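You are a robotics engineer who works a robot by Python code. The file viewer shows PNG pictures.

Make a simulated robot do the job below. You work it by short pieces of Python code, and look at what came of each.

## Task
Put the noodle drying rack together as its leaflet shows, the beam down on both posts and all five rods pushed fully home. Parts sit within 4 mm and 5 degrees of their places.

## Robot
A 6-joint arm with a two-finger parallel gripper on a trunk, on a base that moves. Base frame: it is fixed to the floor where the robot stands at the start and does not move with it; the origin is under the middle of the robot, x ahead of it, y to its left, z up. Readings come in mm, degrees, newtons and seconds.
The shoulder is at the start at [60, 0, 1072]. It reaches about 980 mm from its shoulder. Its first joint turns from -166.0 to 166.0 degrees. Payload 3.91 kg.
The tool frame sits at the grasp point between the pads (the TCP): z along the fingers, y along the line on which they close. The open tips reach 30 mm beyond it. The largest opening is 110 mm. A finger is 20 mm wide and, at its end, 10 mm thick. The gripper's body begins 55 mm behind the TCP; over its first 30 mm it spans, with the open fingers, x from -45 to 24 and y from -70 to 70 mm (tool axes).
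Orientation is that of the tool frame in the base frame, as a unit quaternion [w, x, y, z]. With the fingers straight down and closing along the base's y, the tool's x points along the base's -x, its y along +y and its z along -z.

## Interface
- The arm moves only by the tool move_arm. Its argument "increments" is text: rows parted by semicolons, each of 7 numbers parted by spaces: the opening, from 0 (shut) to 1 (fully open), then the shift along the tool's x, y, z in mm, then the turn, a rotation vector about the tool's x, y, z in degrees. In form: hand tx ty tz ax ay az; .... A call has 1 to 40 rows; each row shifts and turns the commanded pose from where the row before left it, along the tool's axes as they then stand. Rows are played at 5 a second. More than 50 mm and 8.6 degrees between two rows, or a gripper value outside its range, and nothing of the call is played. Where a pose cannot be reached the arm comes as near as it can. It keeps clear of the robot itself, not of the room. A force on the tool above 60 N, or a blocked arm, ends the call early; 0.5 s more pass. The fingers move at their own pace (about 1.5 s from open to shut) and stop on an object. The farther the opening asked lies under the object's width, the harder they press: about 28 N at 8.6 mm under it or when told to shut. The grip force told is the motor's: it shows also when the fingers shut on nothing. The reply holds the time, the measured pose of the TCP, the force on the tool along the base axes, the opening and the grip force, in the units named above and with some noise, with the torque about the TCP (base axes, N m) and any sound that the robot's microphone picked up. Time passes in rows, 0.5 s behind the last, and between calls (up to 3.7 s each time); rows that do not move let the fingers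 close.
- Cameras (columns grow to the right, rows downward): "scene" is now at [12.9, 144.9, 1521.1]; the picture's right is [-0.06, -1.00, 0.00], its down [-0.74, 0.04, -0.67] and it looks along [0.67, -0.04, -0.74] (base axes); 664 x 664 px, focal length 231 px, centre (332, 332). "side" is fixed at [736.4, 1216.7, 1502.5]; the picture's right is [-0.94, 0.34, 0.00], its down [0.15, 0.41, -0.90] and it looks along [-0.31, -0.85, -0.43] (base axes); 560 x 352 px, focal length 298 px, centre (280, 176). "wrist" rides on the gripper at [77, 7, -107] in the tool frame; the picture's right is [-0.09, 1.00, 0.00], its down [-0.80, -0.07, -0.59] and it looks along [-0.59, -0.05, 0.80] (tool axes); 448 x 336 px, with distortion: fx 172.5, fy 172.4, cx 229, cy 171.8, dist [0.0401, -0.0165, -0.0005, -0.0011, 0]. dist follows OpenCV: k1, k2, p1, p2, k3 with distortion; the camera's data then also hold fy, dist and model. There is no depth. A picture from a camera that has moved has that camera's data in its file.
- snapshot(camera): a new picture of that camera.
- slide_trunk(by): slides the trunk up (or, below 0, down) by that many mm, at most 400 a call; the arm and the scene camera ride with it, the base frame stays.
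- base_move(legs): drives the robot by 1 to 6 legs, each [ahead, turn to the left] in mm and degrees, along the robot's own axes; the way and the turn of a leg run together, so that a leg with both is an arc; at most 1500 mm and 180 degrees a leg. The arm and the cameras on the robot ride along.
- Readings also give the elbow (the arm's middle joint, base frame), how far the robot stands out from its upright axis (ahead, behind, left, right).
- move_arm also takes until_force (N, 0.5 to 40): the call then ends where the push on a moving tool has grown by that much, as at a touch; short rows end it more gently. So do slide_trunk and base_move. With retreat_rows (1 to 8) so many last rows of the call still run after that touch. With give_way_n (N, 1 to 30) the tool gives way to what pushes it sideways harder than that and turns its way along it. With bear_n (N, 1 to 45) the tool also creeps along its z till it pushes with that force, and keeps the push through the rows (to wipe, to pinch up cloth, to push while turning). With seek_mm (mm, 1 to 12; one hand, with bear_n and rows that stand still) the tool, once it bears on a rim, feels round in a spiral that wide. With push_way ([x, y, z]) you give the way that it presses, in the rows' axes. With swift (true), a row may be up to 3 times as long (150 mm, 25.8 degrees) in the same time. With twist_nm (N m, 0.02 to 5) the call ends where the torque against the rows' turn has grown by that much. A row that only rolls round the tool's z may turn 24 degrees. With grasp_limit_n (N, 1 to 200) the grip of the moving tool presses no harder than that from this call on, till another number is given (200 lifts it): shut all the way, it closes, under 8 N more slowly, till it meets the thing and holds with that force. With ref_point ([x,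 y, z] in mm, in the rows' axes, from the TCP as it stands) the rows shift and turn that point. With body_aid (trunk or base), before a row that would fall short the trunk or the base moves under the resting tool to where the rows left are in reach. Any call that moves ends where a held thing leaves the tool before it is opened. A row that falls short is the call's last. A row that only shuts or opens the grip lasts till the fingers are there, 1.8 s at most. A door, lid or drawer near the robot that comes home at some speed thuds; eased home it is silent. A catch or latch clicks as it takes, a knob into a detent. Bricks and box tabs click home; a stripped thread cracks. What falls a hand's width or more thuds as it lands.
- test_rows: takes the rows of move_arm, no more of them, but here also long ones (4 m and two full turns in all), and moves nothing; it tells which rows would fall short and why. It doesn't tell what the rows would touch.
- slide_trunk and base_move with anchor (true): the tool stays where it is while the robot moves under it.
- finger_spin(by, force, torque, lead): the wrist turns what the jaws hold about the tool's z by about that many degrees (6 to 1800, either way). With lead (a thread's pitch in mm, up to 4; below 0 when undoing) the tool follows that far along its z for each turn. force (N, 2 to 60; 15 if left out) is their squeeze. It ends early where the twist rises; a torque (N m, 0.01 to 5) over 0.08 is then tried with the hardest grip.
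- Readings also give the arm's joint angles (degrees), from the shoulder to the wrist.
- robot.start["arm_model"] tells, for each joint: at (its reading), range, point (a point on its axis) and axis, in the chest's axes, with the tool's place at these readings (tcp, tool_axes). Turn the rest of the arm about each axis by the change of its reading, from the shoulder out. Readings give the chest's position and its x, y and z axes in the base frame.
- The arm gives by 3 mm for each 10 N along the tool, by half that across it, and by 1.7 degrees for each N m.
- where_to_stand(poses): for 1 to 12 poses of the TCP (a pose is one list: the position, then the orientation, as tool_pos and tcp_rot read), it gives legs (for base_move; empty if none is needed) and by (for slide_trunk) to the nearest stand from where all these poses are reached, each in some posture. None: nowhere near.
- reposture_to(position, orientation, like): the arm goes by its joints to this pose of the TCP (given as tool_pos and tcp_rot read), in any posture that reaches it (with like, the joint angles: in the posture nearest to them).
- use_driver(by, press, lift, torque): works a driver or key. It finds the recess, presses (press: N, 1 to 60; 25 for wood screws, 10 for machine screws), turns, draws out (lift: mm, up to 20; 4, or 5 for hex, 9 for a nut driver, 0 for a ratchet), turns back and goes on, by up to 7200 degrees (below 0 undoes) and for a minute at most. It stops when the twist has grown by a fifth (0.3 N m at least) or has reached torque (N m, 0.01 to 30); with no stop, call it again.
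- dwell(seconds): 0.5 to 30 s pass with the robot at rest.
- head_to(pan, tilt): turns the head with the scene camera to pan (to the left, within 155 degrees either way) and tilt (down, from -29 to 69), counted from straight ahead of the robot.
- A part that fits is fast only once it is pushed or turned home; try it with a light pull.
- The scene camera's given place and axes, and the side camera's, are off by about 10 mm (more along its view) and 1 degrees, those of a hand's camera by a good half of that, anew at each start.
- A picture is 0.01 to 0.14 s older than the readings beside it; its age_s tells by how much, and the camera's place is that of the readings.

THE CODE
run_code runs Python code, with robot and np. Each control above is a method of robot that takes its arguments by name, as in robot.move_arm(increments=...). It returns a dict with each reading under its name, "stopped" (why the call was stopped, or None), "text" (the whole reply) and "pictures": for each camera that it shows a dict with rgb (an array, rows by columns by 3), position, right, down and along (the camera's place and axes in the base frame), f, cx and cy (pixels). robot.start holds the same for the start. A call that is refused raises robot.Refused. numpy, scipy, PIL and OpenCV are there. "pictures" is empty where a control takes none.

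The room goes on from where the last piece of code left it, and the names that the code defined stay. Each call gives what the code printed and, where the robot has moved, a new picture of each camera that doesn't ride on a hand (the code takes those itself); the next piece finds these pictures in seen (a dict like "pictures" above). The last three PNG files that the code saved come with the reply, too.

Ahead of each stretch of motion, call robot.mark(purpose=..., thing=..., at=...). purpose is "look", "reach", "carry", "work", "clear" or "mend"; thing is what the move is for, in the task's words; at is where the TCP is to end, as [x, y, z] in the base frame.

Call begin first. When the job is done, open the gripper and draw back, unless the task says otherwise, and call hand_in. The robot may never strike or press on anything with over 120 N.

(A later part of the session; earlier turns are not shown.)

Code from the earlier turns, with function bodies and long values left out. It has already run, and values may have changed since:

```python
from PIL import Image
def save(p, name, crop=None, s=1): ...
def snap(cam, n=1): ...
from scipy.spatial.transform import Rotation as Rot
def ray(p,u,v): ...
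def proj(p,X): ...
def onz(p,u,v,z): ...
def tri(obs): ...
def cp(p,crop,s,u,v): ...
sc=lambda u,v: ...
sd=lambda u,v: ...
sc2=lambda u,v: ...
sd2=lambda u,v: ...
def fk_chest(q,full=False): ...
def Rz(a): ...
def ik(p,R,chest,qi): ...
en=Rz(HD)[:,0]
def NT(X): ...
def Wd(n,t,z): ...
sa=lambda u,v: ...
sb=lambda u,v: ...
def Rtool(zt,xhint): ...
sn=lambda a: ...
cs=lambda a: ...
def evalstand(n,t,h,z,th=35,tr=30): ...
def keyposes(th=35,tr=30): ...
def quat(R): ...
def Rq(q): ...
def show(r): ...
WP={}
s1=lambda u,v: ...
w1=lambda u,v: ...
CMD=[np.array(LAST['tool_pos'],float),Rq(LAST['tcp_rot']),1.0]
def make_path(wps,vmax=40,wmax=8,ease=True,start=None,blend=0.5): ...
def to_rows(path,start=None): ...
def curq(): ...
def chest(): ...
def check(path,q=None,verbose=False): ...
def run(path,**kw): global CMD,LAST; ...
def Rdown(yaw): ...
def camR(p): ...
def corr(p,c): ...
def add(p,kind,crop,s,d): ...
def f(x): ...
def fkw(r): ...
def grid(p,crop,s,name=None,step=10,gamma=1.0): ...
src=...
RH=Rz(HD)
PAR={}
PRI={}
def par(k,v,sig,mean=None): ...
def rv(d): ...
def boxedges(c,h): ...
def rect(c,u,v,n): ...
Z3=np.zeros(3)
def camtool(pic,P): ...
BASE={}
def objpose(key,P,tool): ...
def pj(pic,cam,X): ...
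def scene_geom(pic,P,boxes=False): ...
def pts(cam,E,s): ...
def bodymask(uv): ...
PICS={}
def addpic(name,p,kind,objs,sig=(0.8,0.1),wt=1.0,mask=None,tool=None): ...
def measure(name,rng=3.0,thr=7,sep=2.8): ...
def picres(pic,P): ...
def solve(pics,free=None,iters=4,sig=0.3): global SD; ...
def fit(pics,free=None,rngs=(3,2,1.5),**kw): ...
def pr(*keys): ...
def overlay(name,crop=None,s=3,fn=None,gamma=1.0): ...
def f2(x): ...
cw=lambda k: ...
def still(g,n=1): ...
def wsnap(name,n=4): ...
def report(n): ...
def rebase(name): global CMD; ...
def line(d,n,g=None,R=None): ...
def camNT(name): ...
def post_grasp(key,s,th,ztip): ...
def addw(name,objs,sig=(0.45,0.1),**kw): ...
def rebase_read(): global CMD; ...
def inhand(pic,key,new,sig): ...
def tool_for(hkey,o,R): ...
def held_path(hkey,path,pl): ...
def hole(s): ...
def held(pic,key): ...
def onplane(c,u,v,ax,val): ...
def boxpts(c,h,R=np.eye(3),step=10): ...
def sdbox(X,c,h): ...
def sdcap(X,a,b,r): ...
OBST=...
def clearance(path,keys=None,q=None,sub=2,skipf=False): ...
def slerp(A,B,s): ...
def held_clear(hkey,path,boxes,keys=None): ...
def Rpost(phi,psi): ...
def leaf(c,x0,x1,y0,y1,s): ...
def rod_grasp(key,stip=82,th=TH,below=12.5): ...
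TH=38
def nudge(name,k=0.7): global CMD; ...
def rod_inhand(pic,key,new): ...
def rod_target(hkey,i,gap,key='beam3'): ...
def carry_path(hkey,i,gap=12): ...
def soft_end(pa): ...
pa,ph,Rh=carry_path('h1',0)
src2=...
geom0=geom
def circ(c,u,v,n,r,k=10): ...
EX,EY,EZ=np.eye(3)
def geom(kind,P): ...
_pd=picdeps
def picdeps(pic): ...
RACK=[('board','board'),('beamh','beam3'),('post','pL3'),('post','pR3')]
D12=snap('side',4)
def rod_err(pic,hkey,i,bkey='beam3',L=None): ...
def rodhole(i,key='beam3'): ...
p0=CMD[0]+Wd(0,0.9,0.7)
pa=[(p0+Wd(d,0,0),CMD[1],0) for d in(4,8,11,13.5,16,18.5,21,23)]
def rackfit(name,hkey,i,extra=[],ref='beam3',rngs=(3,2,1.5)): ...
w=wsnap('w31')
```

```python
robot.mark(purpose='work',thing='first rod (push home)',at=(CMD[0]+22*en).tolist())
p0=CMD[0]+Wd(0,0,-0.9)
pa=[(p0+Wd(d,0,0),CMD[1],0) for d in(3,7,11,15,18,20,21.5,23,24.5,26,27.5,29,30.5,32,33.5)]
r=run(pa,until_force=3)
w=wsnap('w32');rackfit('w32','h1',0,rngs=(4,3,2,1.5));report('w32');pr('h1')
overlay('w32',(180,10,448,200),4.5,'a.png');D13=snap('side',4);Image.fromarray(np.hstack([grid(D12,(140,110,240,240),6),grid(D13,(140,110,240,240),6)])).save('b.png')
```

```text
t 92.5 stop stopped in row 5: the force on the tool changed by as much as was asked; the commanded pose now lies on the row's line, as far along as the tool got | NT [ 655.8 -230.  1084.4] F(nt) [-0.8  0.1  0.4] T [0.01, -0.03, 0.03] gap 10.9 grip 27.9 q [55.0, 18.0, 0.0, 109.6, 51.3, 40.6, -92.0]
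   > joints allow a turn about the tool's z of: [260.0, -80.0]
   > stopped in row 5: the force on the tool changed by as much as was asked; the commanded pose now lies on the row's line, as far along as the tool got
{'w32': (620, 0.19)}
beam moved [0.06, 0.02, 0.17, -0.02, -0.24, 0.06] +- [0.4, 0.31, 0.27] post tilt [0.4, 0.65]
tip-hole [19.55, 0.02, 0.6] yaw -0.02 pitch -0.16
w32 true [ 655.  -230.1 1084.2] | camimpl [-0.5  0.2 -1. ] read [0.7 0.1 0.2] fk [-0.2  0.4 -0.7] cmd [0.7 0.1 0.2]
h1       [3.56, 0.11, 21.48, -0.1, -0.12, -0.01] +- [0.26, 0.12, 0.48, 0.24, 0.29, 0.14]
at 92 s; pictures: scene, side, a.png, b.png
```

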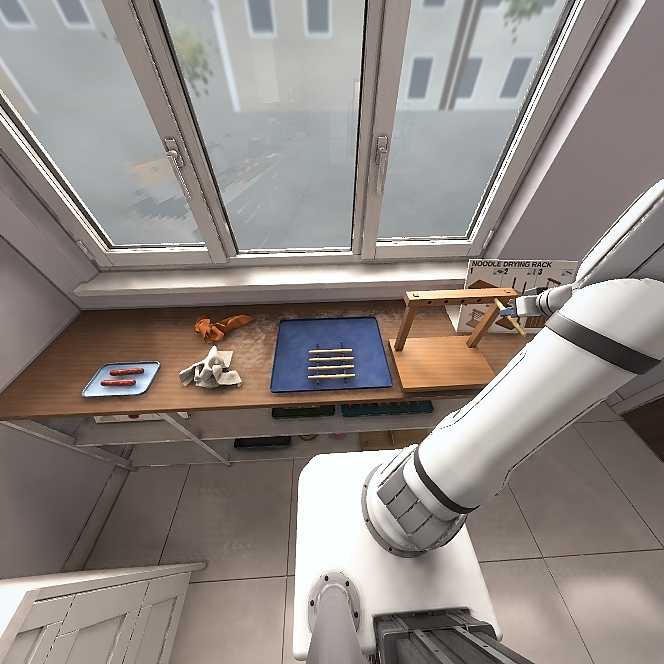

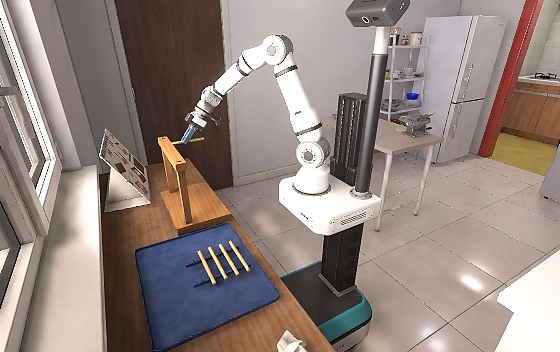

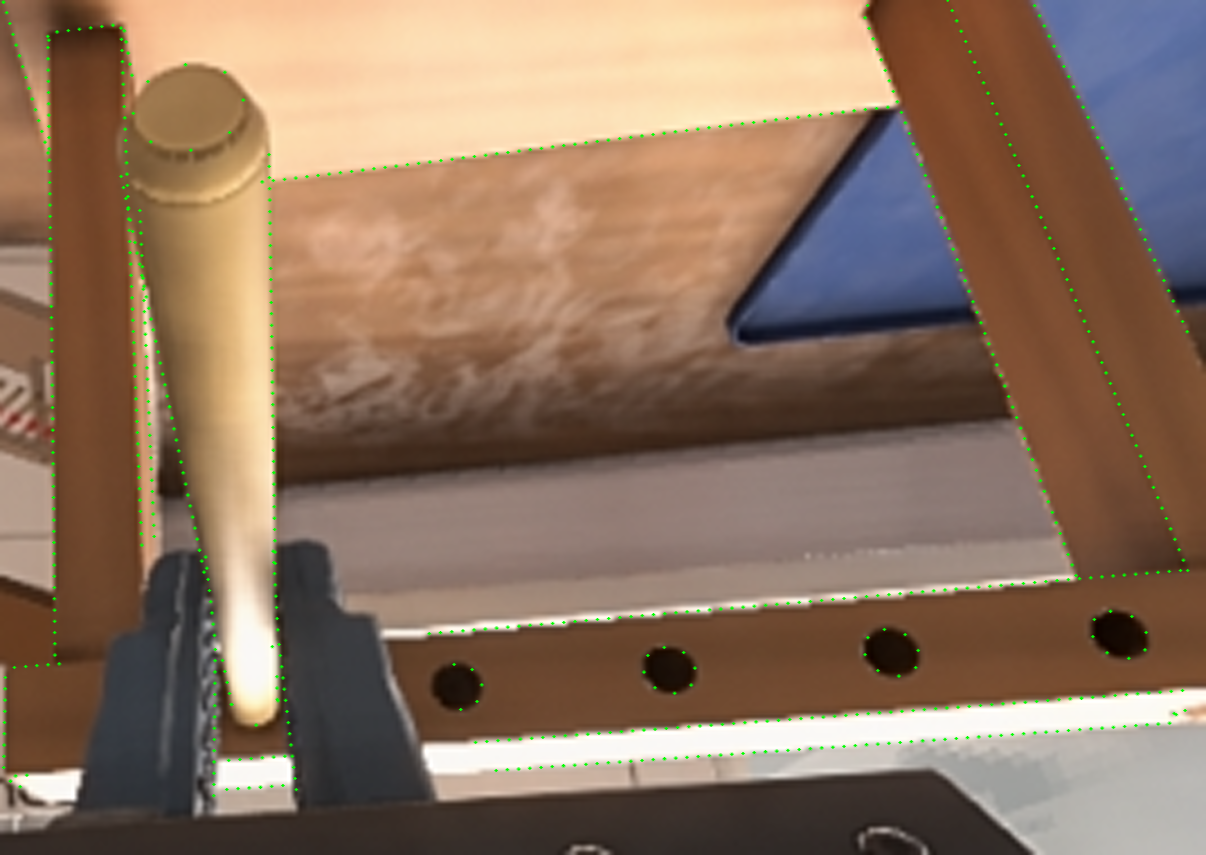

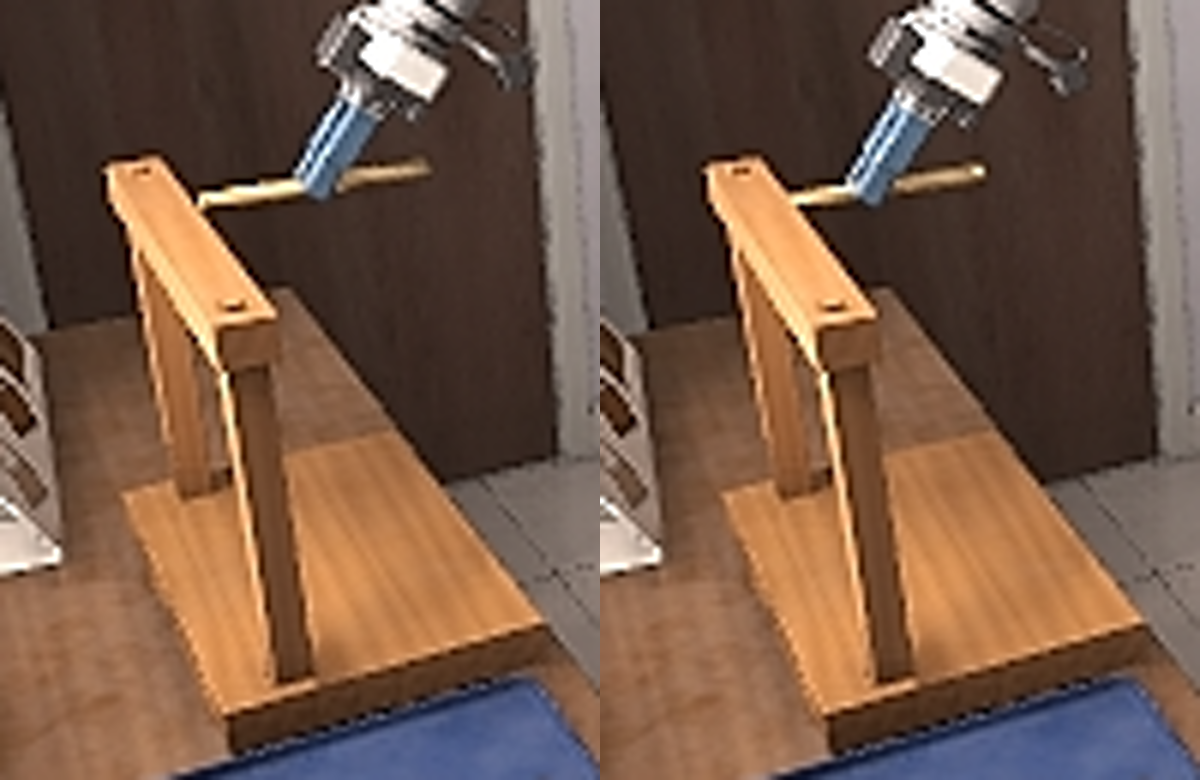

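```python
rebase('w32')
pa=line(Wd(2.5,0,-0.3),2);pa+=[pa[-1]]*2
r=run(pa)
w=wsnap('w33');rackfit('w33','h1',0,rngs=(4,3,2,1.5));report('w33');pr('h1')
overlay('w33',(180,10,448,200),4.5,'a.png');
```

```text
t 93.4 stop None | NT [ 657.  -229.5 1083.8] F(nt) [0.3 0.6 0. ] T [-0.02, -0.04, -0.01] gap 10.9 grip 27.8 q [54.8, 18.1, 0.0, 109.4, 51.4, 40.6, -92.0]
   > mean force: [-0.47, 0.01, 0.38]
   > joints allow a turn about the tool's z of: [260.0, -80.0]
   meas-cmd [-0.6  0.6 -0.1] [-0.15, -0.16, -0.07]
{'w33': (613, 0.19)}
beam moved [1.94, 0.08, 0.37, -0.04, -0.11, 0.14] +- [0.4, 0.32, 0.27] post tilt [0.75, 0.5]
tip-hole [19.55, 0.04, 0.73] yaw -0.06 pitch 0.07
w33 true [ 657.  -230.1 1084.5] | camimpl [-0.4  0.1 -1.2] read [-0.   0.6 -0.7] fk [-0.1  0.8 -0.2] cmd [ 0.6 -0.  -0.5]
h1       [3.54, 0.11, 21.5, -0.1, -0.15, -0.01] +- [0.26, 0.13, 0.48, 0.24, 0.29, 0.14]
at 93 s; pictures: scene, side, a.png
```

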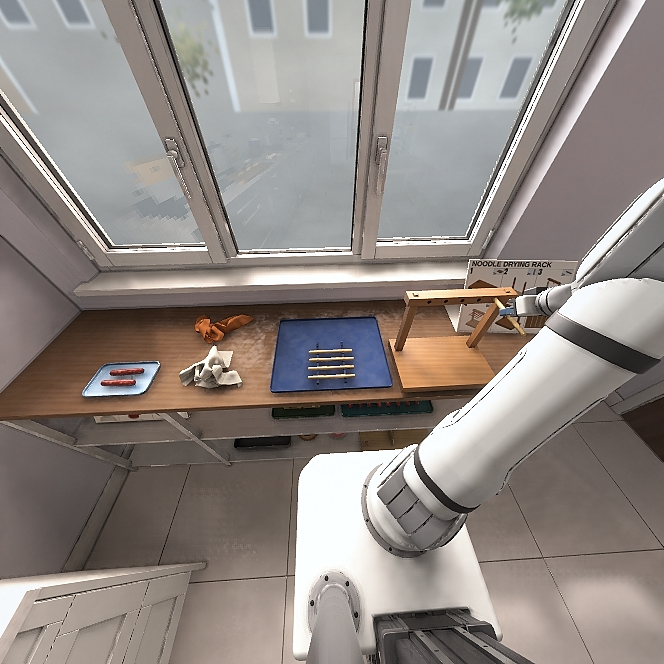

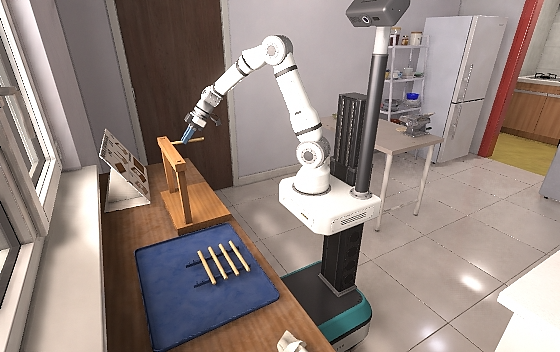

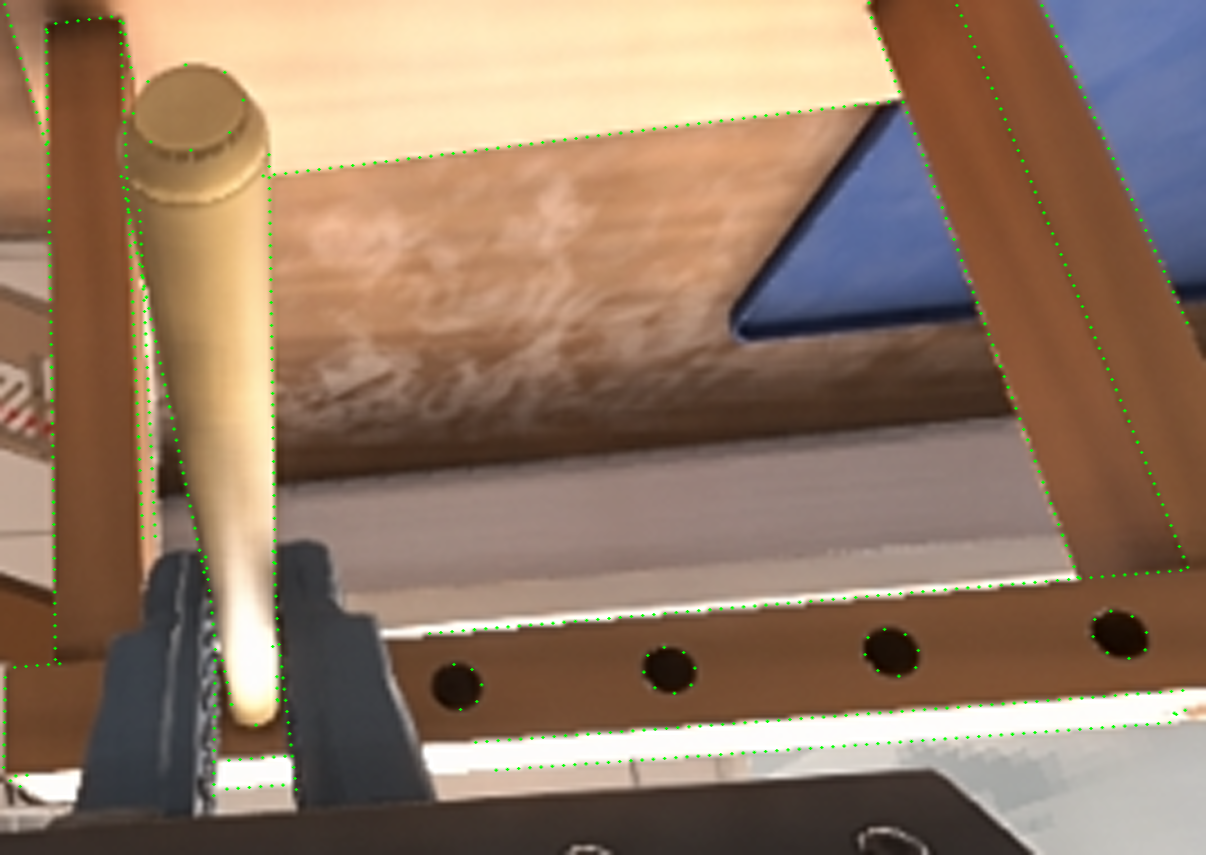

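```python
PIV=np.array([762.,0,791.])
def arc(p,R,deg):
    Q=rv([0,deg,0]);return RH@(PIV+Q@(NT(p)-PIV)),RH@Q@RH.T@R
rebase('w33')
pa=[]
for k in range(1,7): pa.append((*arc(CMD[0],CMD[1],0.24*k),0))
ax=RH@rv([0,1.8,0])@EX
for k in range(1,15): pa.append((pa[5][0]+ax*k,pa[5][1],0))
r=run(pa,until_force=4.5)
w=wsnap('w34');print(NT(w['fk'][0])-NT(WP['w33']['fk'][0]))
save(w,'a.png',(180,10,448,200),4.5)
```

```text
t 97.3 stop stopped in row 17: the force on the tool changed by as much as was asked; the commanded pose now lies on the row's line, as far along as the tool got | NT [ 670.7 -230.  1087.4] F(nt) [-3.2 -0.8  0.9] T [0.0, 0.08, -0.02] gap 10.9 grip 28.3 q [53.0, 19.1, 0.0, 106.7, 47.3, 40.7, -86.6]
   > joints allow a turn about the tool's z of: [260.0, -80.0]
   > stopped in row 17: the force on the tool changed by as much as was asked; the commanded pose now lies on the row's line, as far along as the tool got
[14.5 -0.8  3. ]
at 97 s; pictures: scene, side, a.png
```

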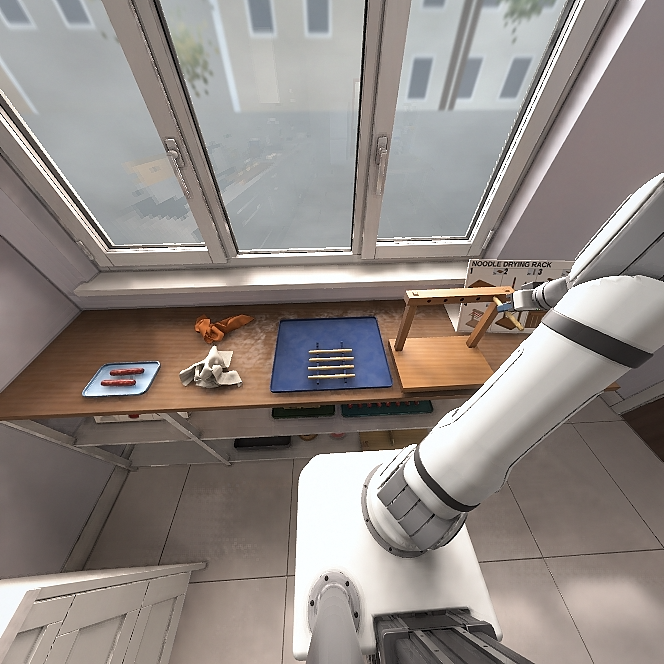

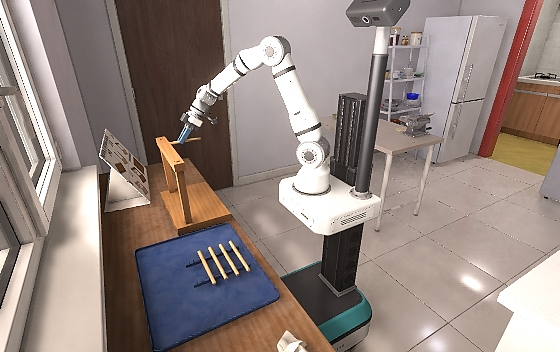

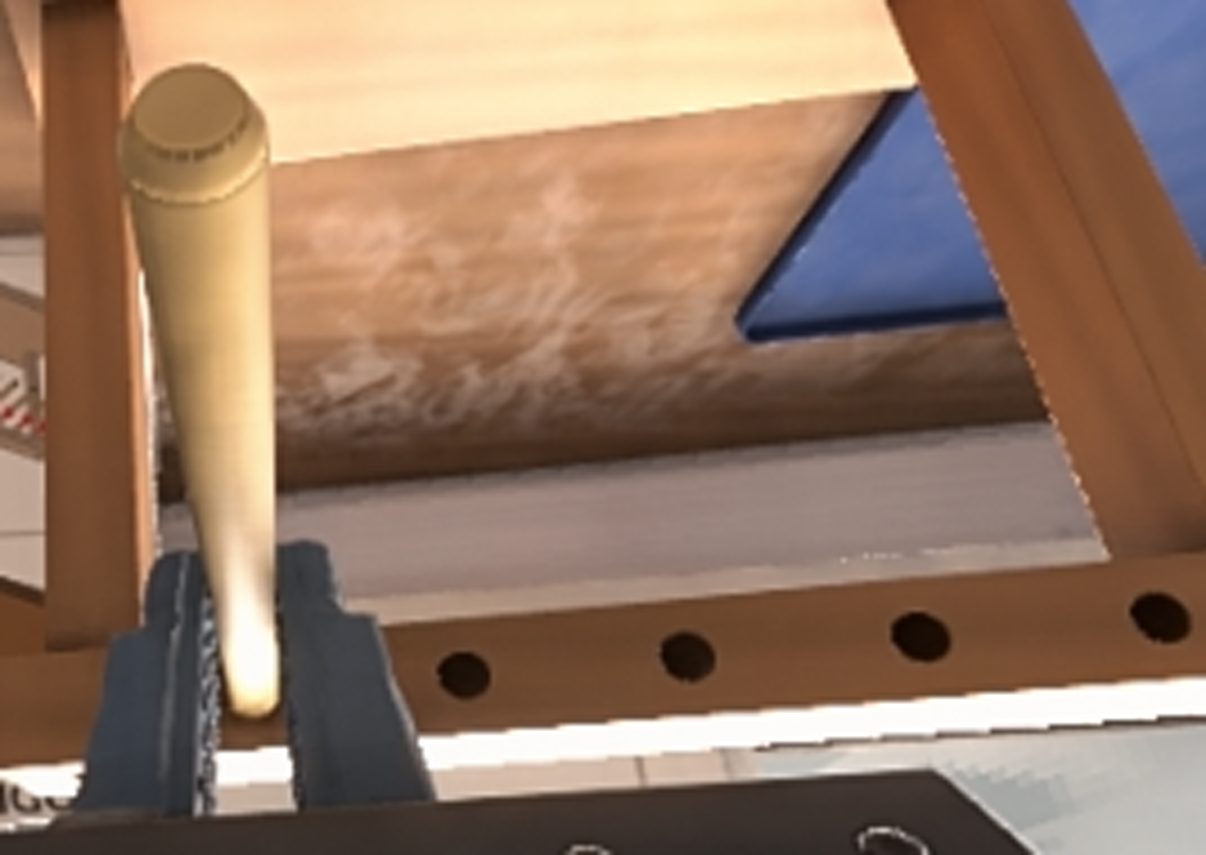

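```python
def rocked(v,deg):
    Q=rv([0,deg,0]);return np.r_[PIV+Q@(v[:3]-PIV),np.degrees(Rot.from_matrix(Q@rv(v[3:])).as_rotvec())]
def rackfit(name,hkey,i,extra=[],degs=(0,),rngs=(3,2,1.5)):
    b='b_'+name;ks={'pL_'+name:'pL3','pR_'+name:'pR3'}
    for k,r_ in ks.items(): BASE[k]=BASE[r_]
    objs=[('board','board'),('beamh',b),('post','pL_'+name),('post','pR_'+name)]+([('rodc',hkey)] if hkey else [])+extra
    def init(d):
        par(b,rocked(PAR['beam3'],d),np.array([6,1.5,.7,.15,.6,.6]))
        for k,r_ in ks.items(): par(k,rocked(PAR[r_],d),np.array([.6,.6,.5,.6,1.,1]))
    init(0);addw(name,objs);sc_=[]
    for d in degs:
        init(d);measure(name,2.0);pic=PICS[name];r=picres(pic,PAR);m=pic['own']==b;sc_.append(np.sum(np.exp(-r[m]**2/.7)*pic['m'][4][m]))
    d=degs[int(np.argmax(sc_))];init(d)
    fit([name],free=[name,b,*ks]+([hkey] if hkey else [])+[k for _,k in extra],rngs=rngs)
    print('init',d,'beam moved',np.round(PAR[b]-PAR['beam3'],2).tolist(),'+-',np.round(SD[b][:3],2).tolist(),'post tilt',np.round([PAR[k][4] for k in ks],2).tolist())
    if hkey: return rod_err(name,hkey,i,b)
DEG=tuple(np.arange(-0.8,4,0.4))
rackfit('w34','h1',0,degs=DEG);report('w34');pr('h1')
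overlay('w34',(180,10,448,200),4.5,'a.png');D14=snap('side',4);Image.fromarray(np.hstack([grid(D12,(140,110,240,240),6),grid(D14,(140,110,240,240),6)])).save('b.png')
```

```text
{'w34': (644, 0.18)}
init 1.2 beam moved [6.58, -0.46, 0.63, -0.04, 1.03, 0.35] +- [0.39, 0.31, 0.27] post tilt [1.86, 0.22]
tip-hole [28.38, 0.07, 0.37] yaw -0.31 pitch -0.55
w34 true [ 671.1 -230.5 1087.2] | camimpl [-1.2  0.1 -2.4] read [-0.4  0.5  0.2] fk [0.2 0.4 0.1] cmd [-0.4  0.5  0.2]
h1       [3.54, 0.1, 21.54, -0.08, -0.16, -0.01] +- [0.26, 0.13, 0.47, 0.25, 0.29, 0.14]
at 97 s; pictures: a.png, b.png
```

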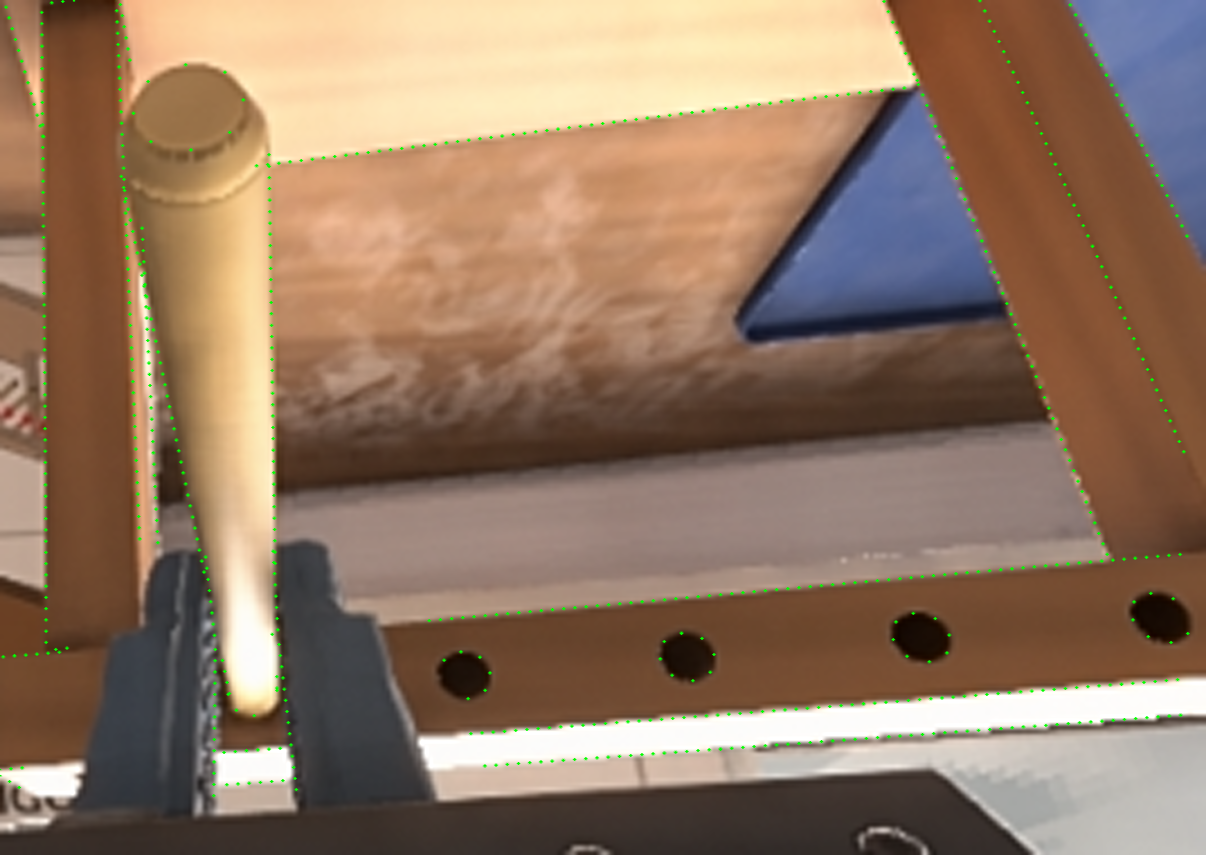

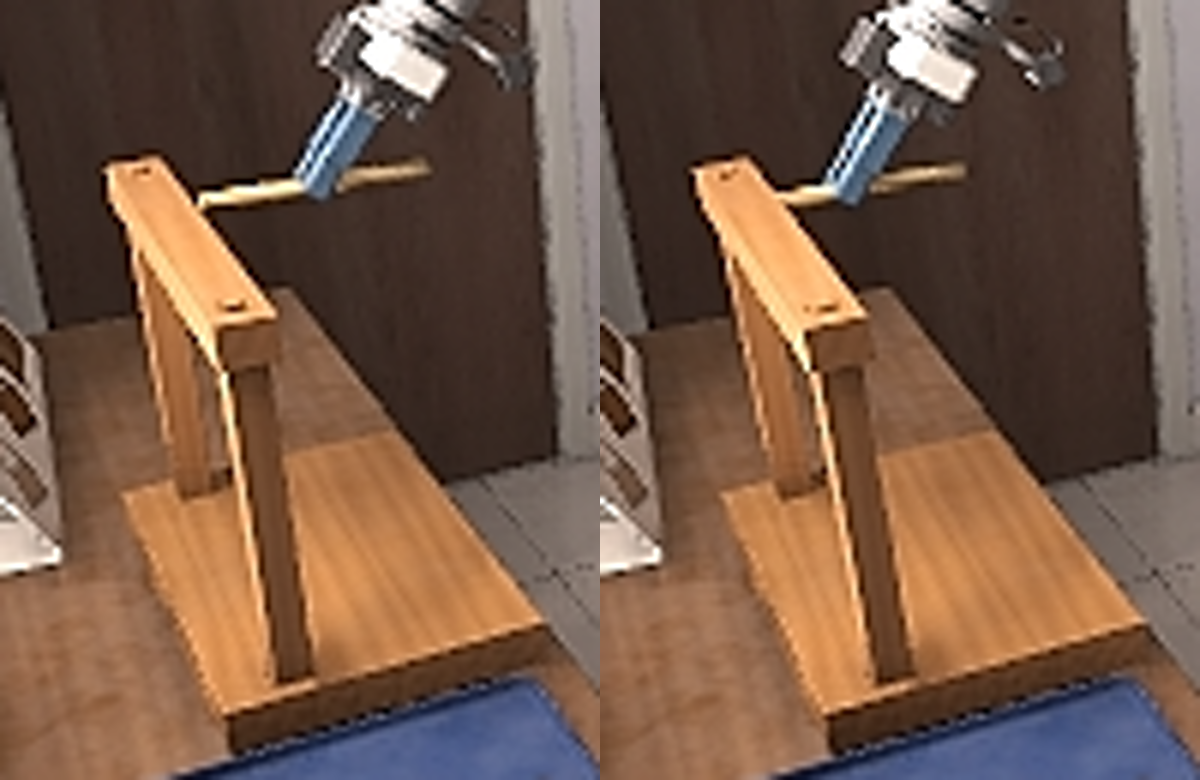

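```python
rebase('w34')
pa=line(ax*2.0,3);pa+=[pa[-1]]*2
r=run(pa)
w=wsnap('w35');rackfit('w35','h1',0,degs=DEG);report('w35');pr('h1')
D15=snap('side',4);Image.fromarray(np.hstack([grid(D12,(140,110,240,240),6),grid(D15,(140,110,240,240),6)])).save('b.png')
```

```text
t 98.4 stop None | NT [ 672.1 -229.5 1085.9] F(nt) [-4.5  0.4 -0.4] T [0.04, 0.12, 0.02] gap 10.9 grip 27.7 q [52.9, 19.2, 0.0, 106.6, 47.2, 40.6, -86.3]
   > mean force: [-3.77, -0.21, 0.12]
   > joints allow a turn about the tool's z of: [260.0, -80.0]
   meas-cmd [-1.   1.  -1.2] [0.09, 0.08, -0.06]
{'w35': (645, 0.18)}
init 1.6000000000000003 beam moved [7.1, -0.49, 0.57, 0.04, 1.13, 0.48] +- [0.39, 0.31, 0.29] post tilt [1.84, 0.47]
tip-hole [28.48, 0.17, 0.4] yaw -0.36 pitch -0.49
w35 true [ 672.  -230.6 1087. ] | camimpl [-1.1  1.2 -0.5] read [ 0.1  1.1 -1.1] fk [0.  0.4 0. ] cmd [1.1 0.1 0.1]
h1       [3.55, 0.15, 21.52, -0.2, -0.15, -0.02] +- [0.26, 0.13, 0.47, 0.25, 0.29, 0.14]
at 98 s; pictures: scene, side, b.png
```

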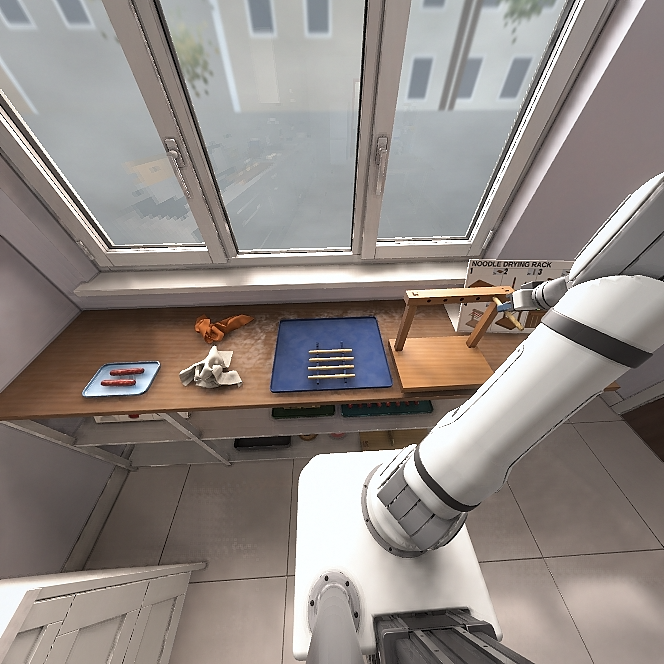

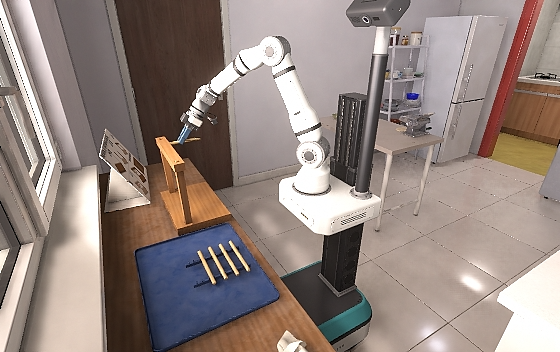

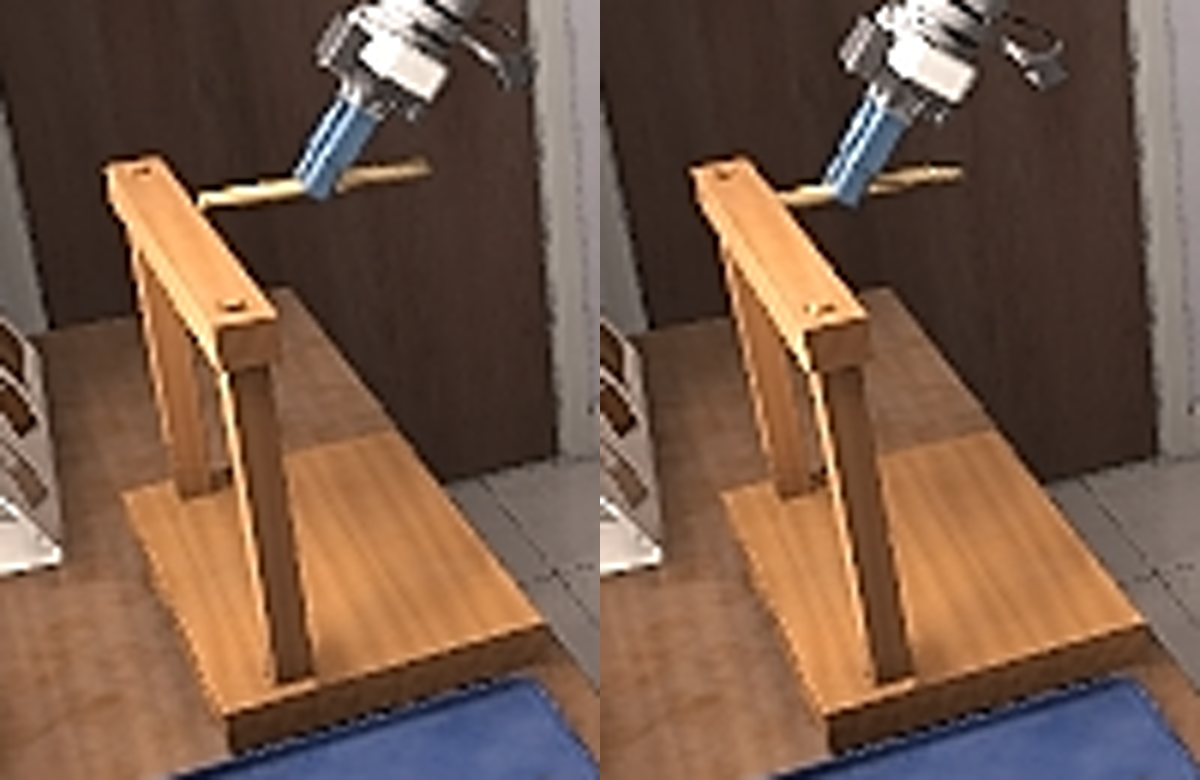

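```python
pa=line(ax*2.4,3);pa+=[pa[-1]]*2
r=run(pa)
w=wsnap('w36');rackfit('w36','h1',0,degs=DEG);report('w36');pr('h1')
D15=snap('side',4);Image.fromarray(np.hstack([grid(D12,(140,110,240,240),6),grid(D15,(140,110,240,240),6)])).save('b.png')
```

```text
t 99.5 stop None | NT [ 674.6 -231.  1086.5] F(nt) [-5.5  0.9  0.3] T [0.05, 0.03, 0.06] gap 10.9 grip 28.0 q [52.7, 19.4, 0.0, 106.3, 47.2, 40.6, -86.2]
   > mean force: [-6.22, -0.82, 1.02]
   > joints allow a turn about the tool's z of: [250.0, -80.0]
   meas-cmd [-0.9 -0.5 -0.5] [0.04, -0.06, 0.06]
{'w36': (643, 0.18)}
init 1.6000000000000003 beam moved [8.3, -0.8, 0.71, 0.04, 1.3, 0.67] +- [0.39, 0.31, 0.28] post tilt [2.02, 0.94]
tip-hole [28.6, 0.0, 0.39] yaw -0.52 pitch -0.24
w36 true [ 673.5 -231.1 1087.1] | camimpl [-0.3  0.9 -1.3] read [ 1.1  0.1 -0.6] fk [-0.6 -0.2  0. ] cmd [ 2.   0.6 -0.1]
h1       [3.54, 0.14, 21.63, -0.16, -0.16, -0.01] +- [0.26, 0.13, 0.47, 0.25, 0.29, 0.14]
at 100 s; pictures: scene, side, b.png
```

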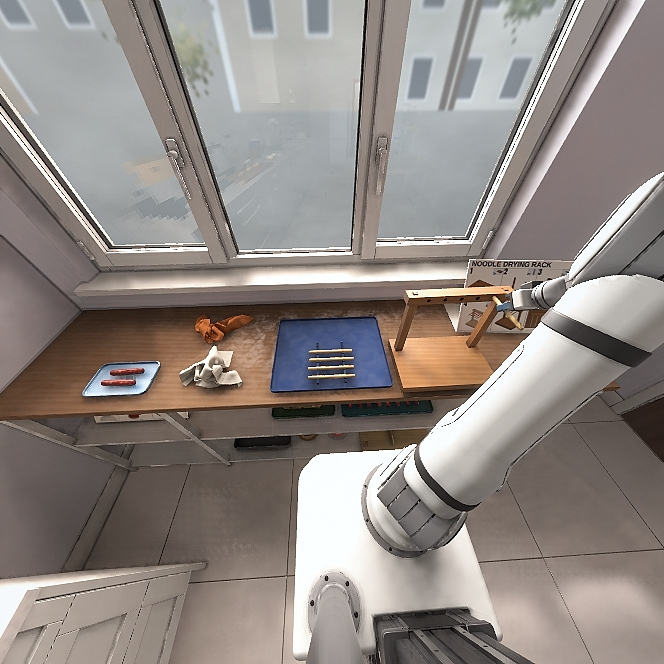

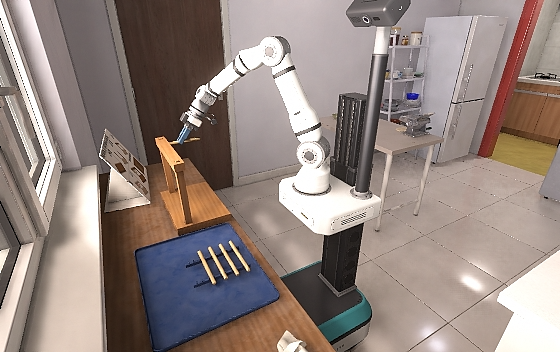

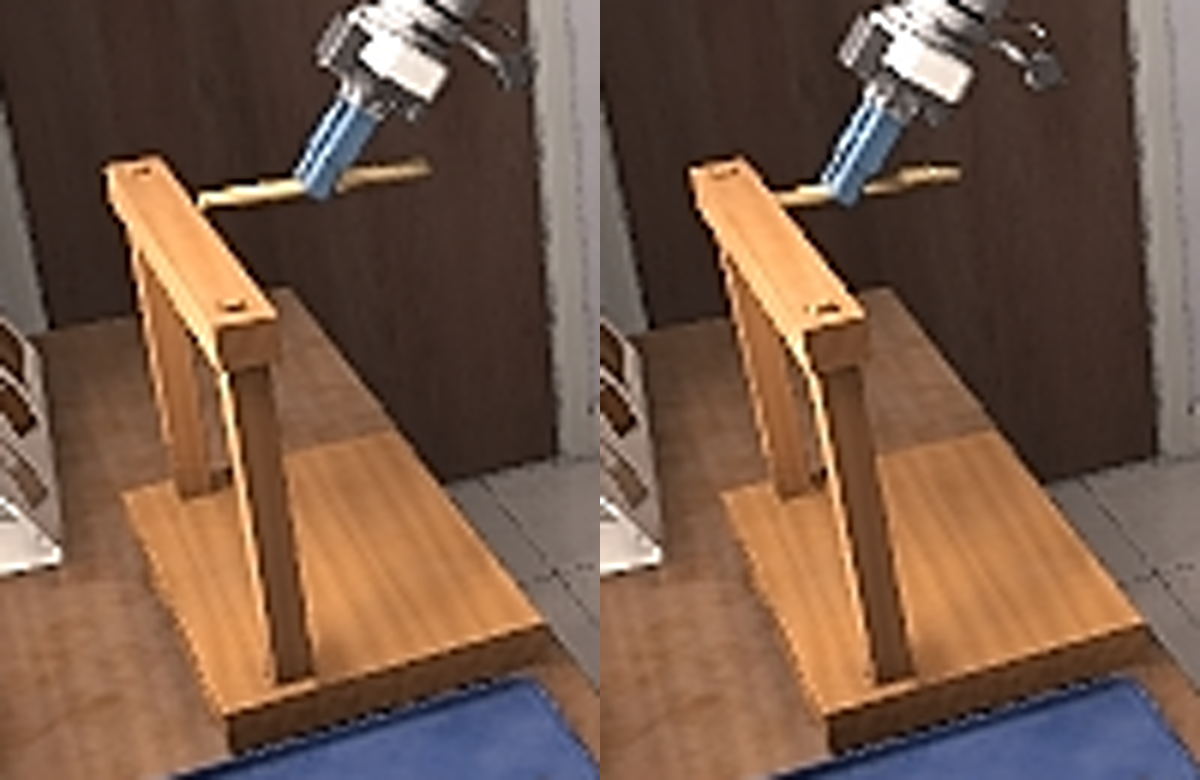

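```python
cam,tool=camtool(PICS['w32'],PAR)
pN=RH@(tool[0]+[9.1,0,-0.3]);RN=RH@tool[1]
def goto_lin(p,R,n,g=None):
    g=CMD[2] if g is None else g
    return [(CMD[0]+(p-CMD[0])*k/n,slerp(CMD[1],R,k/n),g) for k in range(1,n+1)]
r=run(goto_lin(pN,RN,4)+[(pN,RN,0)])
w=wsnap('w37');rackfit('w37','h1',0,degs=DEG);report('w37')
robot.mark(purpose='clear',thing='first rod',at=(CMD[0]+Wd(-10,0,50)).tolist())
r=run(still(0.22,1))
w=wsnap('w38')
def rod_in_beam(new,i,depth=28.6):
    h,R=rodhole(i);BASE[new]=(rv([0,0,-90]),'w');par(new,np.r_[h+R[:,0]*(depth-PAR['d_rodc'][1]/2),0,0,0],np.array([4,1.5,2,.2,1.5,1]))
rod_in_beam('i0',0)
rackfit('w38',None,0,extra=[('rodc','i0')],degs=DEG);pr('i0')
def seat(key,i,b):
    o,R=objpose(key,PAR,None);h,Rb=rodhole(i,b);a=Rb.T@R[:,1];end=Rb.T@(o-R[:,1]*PAR['d_rodc'][1]/2-h)
    print(key,'stands out %.1f'%-end[0],'end off',end[1:],'yaw %.2f pitch %.2f'%(np.degrees(a[1]),np.degrees(a[2])))
seat('i0',0,'b_w38')
overlay('w38',(150,10,448,200),4,'a.png');
```

```text
t 100.9 stop None | NT [ 665.  -229.2 1083.7] F(nt) [-0.4 -1.2  2.7] T [-0.01, -0.18, -0.05] gap 10.9 grip 27.6 q [54.1, 18.6, 0.0, 108.8, 51.8, 40.1, -91.5]
   > joints allow a turn about the tool's z of: [260.0, -80.0]
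   meas-cmd [ 0.9  0.9 -0.2] [-0.05, -0.28, -0.04]
{'w37': (634, 0.18)}
init 0.8 beam moved [1.06, 0.26, 0.49, -0.09, 0.05, 0.28] +- [0.4, 0.32, 0.3] post tilt [0.77, -0.05]
tip-hole [28.35, 0.15, 0.52] yaw -0.27 pitch 0.25
w37 true [ 665.  -229.6 1084.6] | camimpl [-0.7  0.3 -1.6] read [ 0.   0.4 -0.9] fk [0.4 0.9 0.5] cmd [-0.9 -0.5 -0.6]
t 101.8 stop None | NT [ 665.7 -229.4 1081.8] F(nt) [-0.2 -0.3  1. ] T [-0.01, 0.02, -0.01] gap 24.8 grip 0.1 q [54.1, 18.8, 0.0, 108.8, 51.8, 40.0, -91.6]
   > mean force: [-0.08, -0.44, 0.97]
   > joints allow a turn about the tool's z of: [260.0, -80.0]
   meas-cmd [ 1.6  0.7 -2.1] [-0.05, -0.28, -0.04]
{'w38': (657, 0.21)}
init 0.40000000000000013 beam moved [0.53, -0.05, 0.31, -0.07, -0.18, -0.03] +- [0.4, 0.31, 0.3] post tilt [0.83, -1.33]
i0       [674.74, -229.73, 1063.37, 0.0, -0.39, -0.22] +- [0.51, 0.32, 0.81, 0.2, 0.49, 0.12]
i0 stands out 140.9 end off [ 0.5 -1.3] yaw -0.16 pitch -0.02
at 102 s; pictures: scene, side, a.png
```

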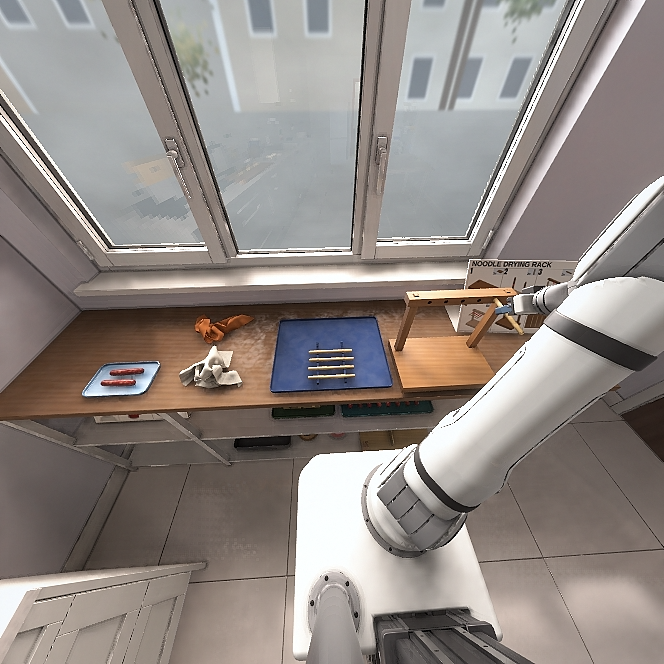

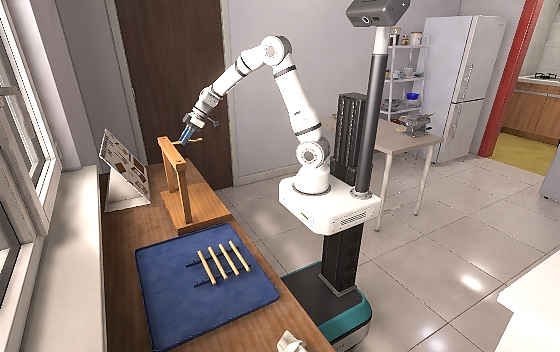

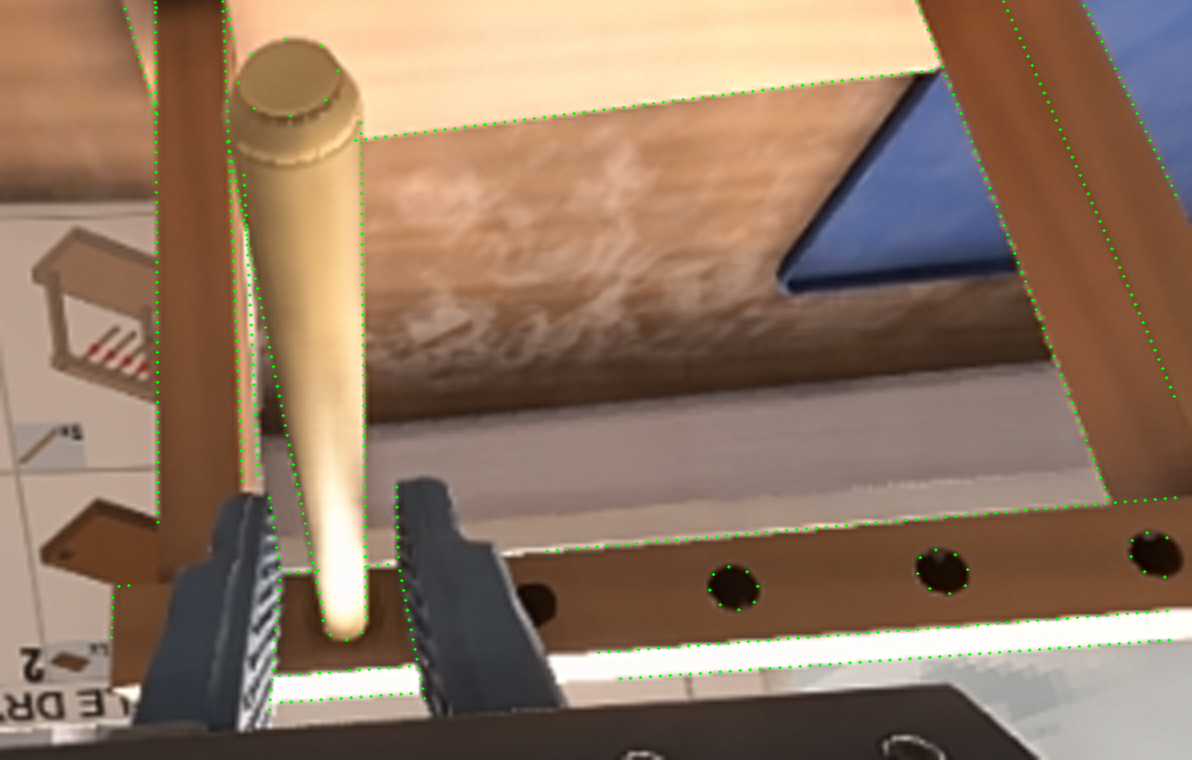

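```python
def add_rod_obst(i):
    h,R=rodhole(i);OBST['rod%d'%i]=boxpts(h-[70,0,0],np.array([70,6,6]))
add_rod_obst(0)
def back_path(key):
    pg,Rg,zg=rod_grasp(key,th=TH);R0_=CMD[1];pn=NT(CMD[0])
    W=[(CMD[0]+Wd(-12,0,52),R0_,0.22),(Wd(600,max(pn[1]+150,110),1105),slerp(R0_,Rg,0.55),0.22),(Wd(min(NT(pg)[0],700)-45,262,960),slerp(R0_,Rg,0.9),0.22),(pg+[0,0,62],Rg,0.22),(pg+[0,0,28],Rg,0.22)]
    return soft_end(make_path(W,vmax=44,wmax=8)),pg,Rg
rebase('w38')
pa,pg,Rg=back_path('rod2');check(pa);clearance(pa);tr=robot.test_rows(increments=to_rows(pa))['text'];print(tr)
```

```text
rows 20 ikerr 0.0 max step [6.  7.1 7.6 3.2 3.6 5.8] min [   1.6   -3.8  107.6   46.6   40.  -142.4] max [ 54.9  45.1 137.8  62.9  53.  -86.6] end [   1.6   45.1  109.3   60.2   45.2 -142.4]
clear {('beam', 'fing'): (40, 0.5), ('beam', 'wrist'): (35, 16.5), ('beam', 'fore'): (41, 16.5), ('rod0', 'fing'): (6, 0.5)}
every row is in reach
at 102 s; pictures: scene, side
```

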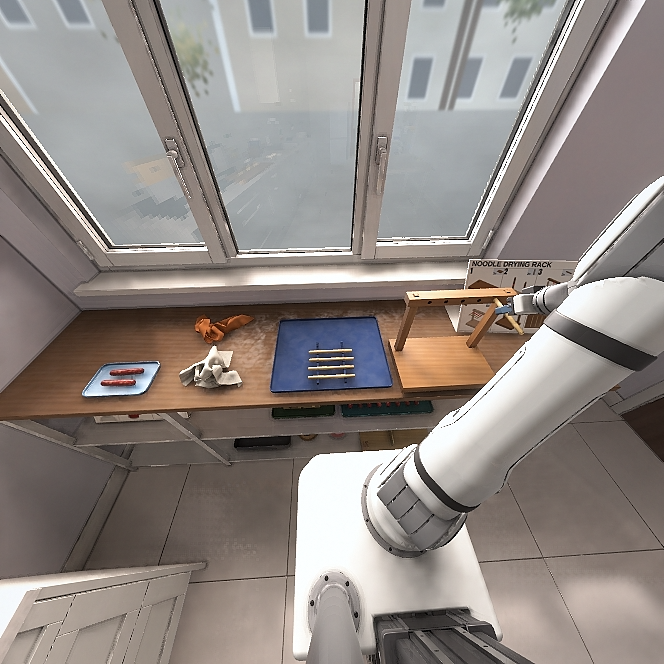

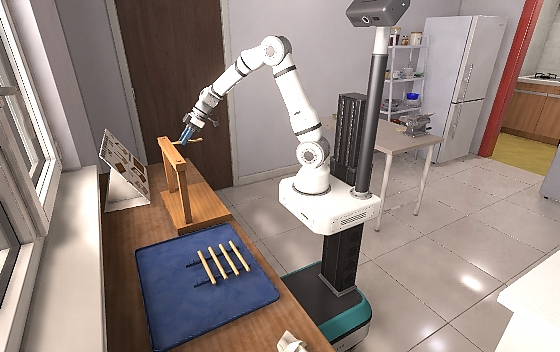

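```python
def back_path(key):
    pg,Rg,zg=rod_grasp(key,th=TH);R0_=CMD[1];pn=NT(CMD[0])
    lead=[(CMD[0]+Wd(-3,0,15),R0_,0.22),(CMD[0]+Wd(-8,0,38),R0_,0.22)]
    W=[(CMD[0]+Wd(-15,0,68),R0_,0.22),(Wd(600,max(pn[1]+150,120),1110),slerp(R0_,Rg,0.55),0.22),(Wd(min(NT(pg)[0],700)-45,262,960),slerp(R0_,Rg,0.9),0.22),(pg+[0,0,62],Rg,0.22),(pg+[0,0,28],Rg,0.22)]
    return lead+soft_end(make_path(W,vmax=44,wmax=8,start=lead[-1])),pg,Rg
def go_rod(k,label):
    key='rod%d'%k;pa,pg,Rg=back_path(key);check(pa);clearance(pa);tr=robot.test_rows(increments=to_rows(pa))['text'];print(tr)
    assert tr.startswith('every row')
    robot.mark(purpose='reach',thing=label,at=pg.tolist())
    r=run(pa);assert not r['stopped']
    n='pre%d'%k;wsnap(n);addw(n,[('rodc','rod%d'%j) for j in range(k,6)]);fit([n],free=[n],rngs=(3,2,1.5));report(n)
    overlay(n,(100,0,448,220),3,'a.png')
    return pg,Rg
pg,Rg=go_rod(2,'second rod')
```

```text
rows 22 ikerr 0.0 max step [5.8 7.1 7.6 3.2 2.4 6.2] min [   1.6   -5.2  105.7   45.4   40.  -142.4] max [ 55.3  45.1 138.   62.9  53.3 -84. ] end [   1.6   45.1  109.3   60.2   45.2 -142.4]
clear {('beam', 'fing'): (39, 0.5), ('beam', 'wrist'): (34, 18.5), ('beam', 'fore'): (41, 18.5), ('rod0', 'fing'): (6, 0.5), ('rod0', 'body'): (44, 0.5)}
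every row is in reach
t 106.6 stop None | NT [763.2 272.7 849.8] F(nt) [-0.8  0.1  0.7] T [-0.0, 0.03, 0.0] gap 24.8 grip 0.2 q [1.3, 44.8, 0.0, 109.3, 60.0, 45.2, -142.1]
   > joints allow a turn about the tool's z of: [310.0, -30.0]
   meas-cmd [-0.2  1.1  0.3] [0.03, -0.02, 0.05]
{'pre2': (524, 0.15)}
pre2 true [763.7 273.4 851.4] | camimpl [-0.4  0.7 -0.9] read [-0.5 -0.7 -1.6] fk [0.1 0.8 0.4] cmd [-0.3 -1.7 -1.8]
at 107 s; pictures: scene, side, a.png
```

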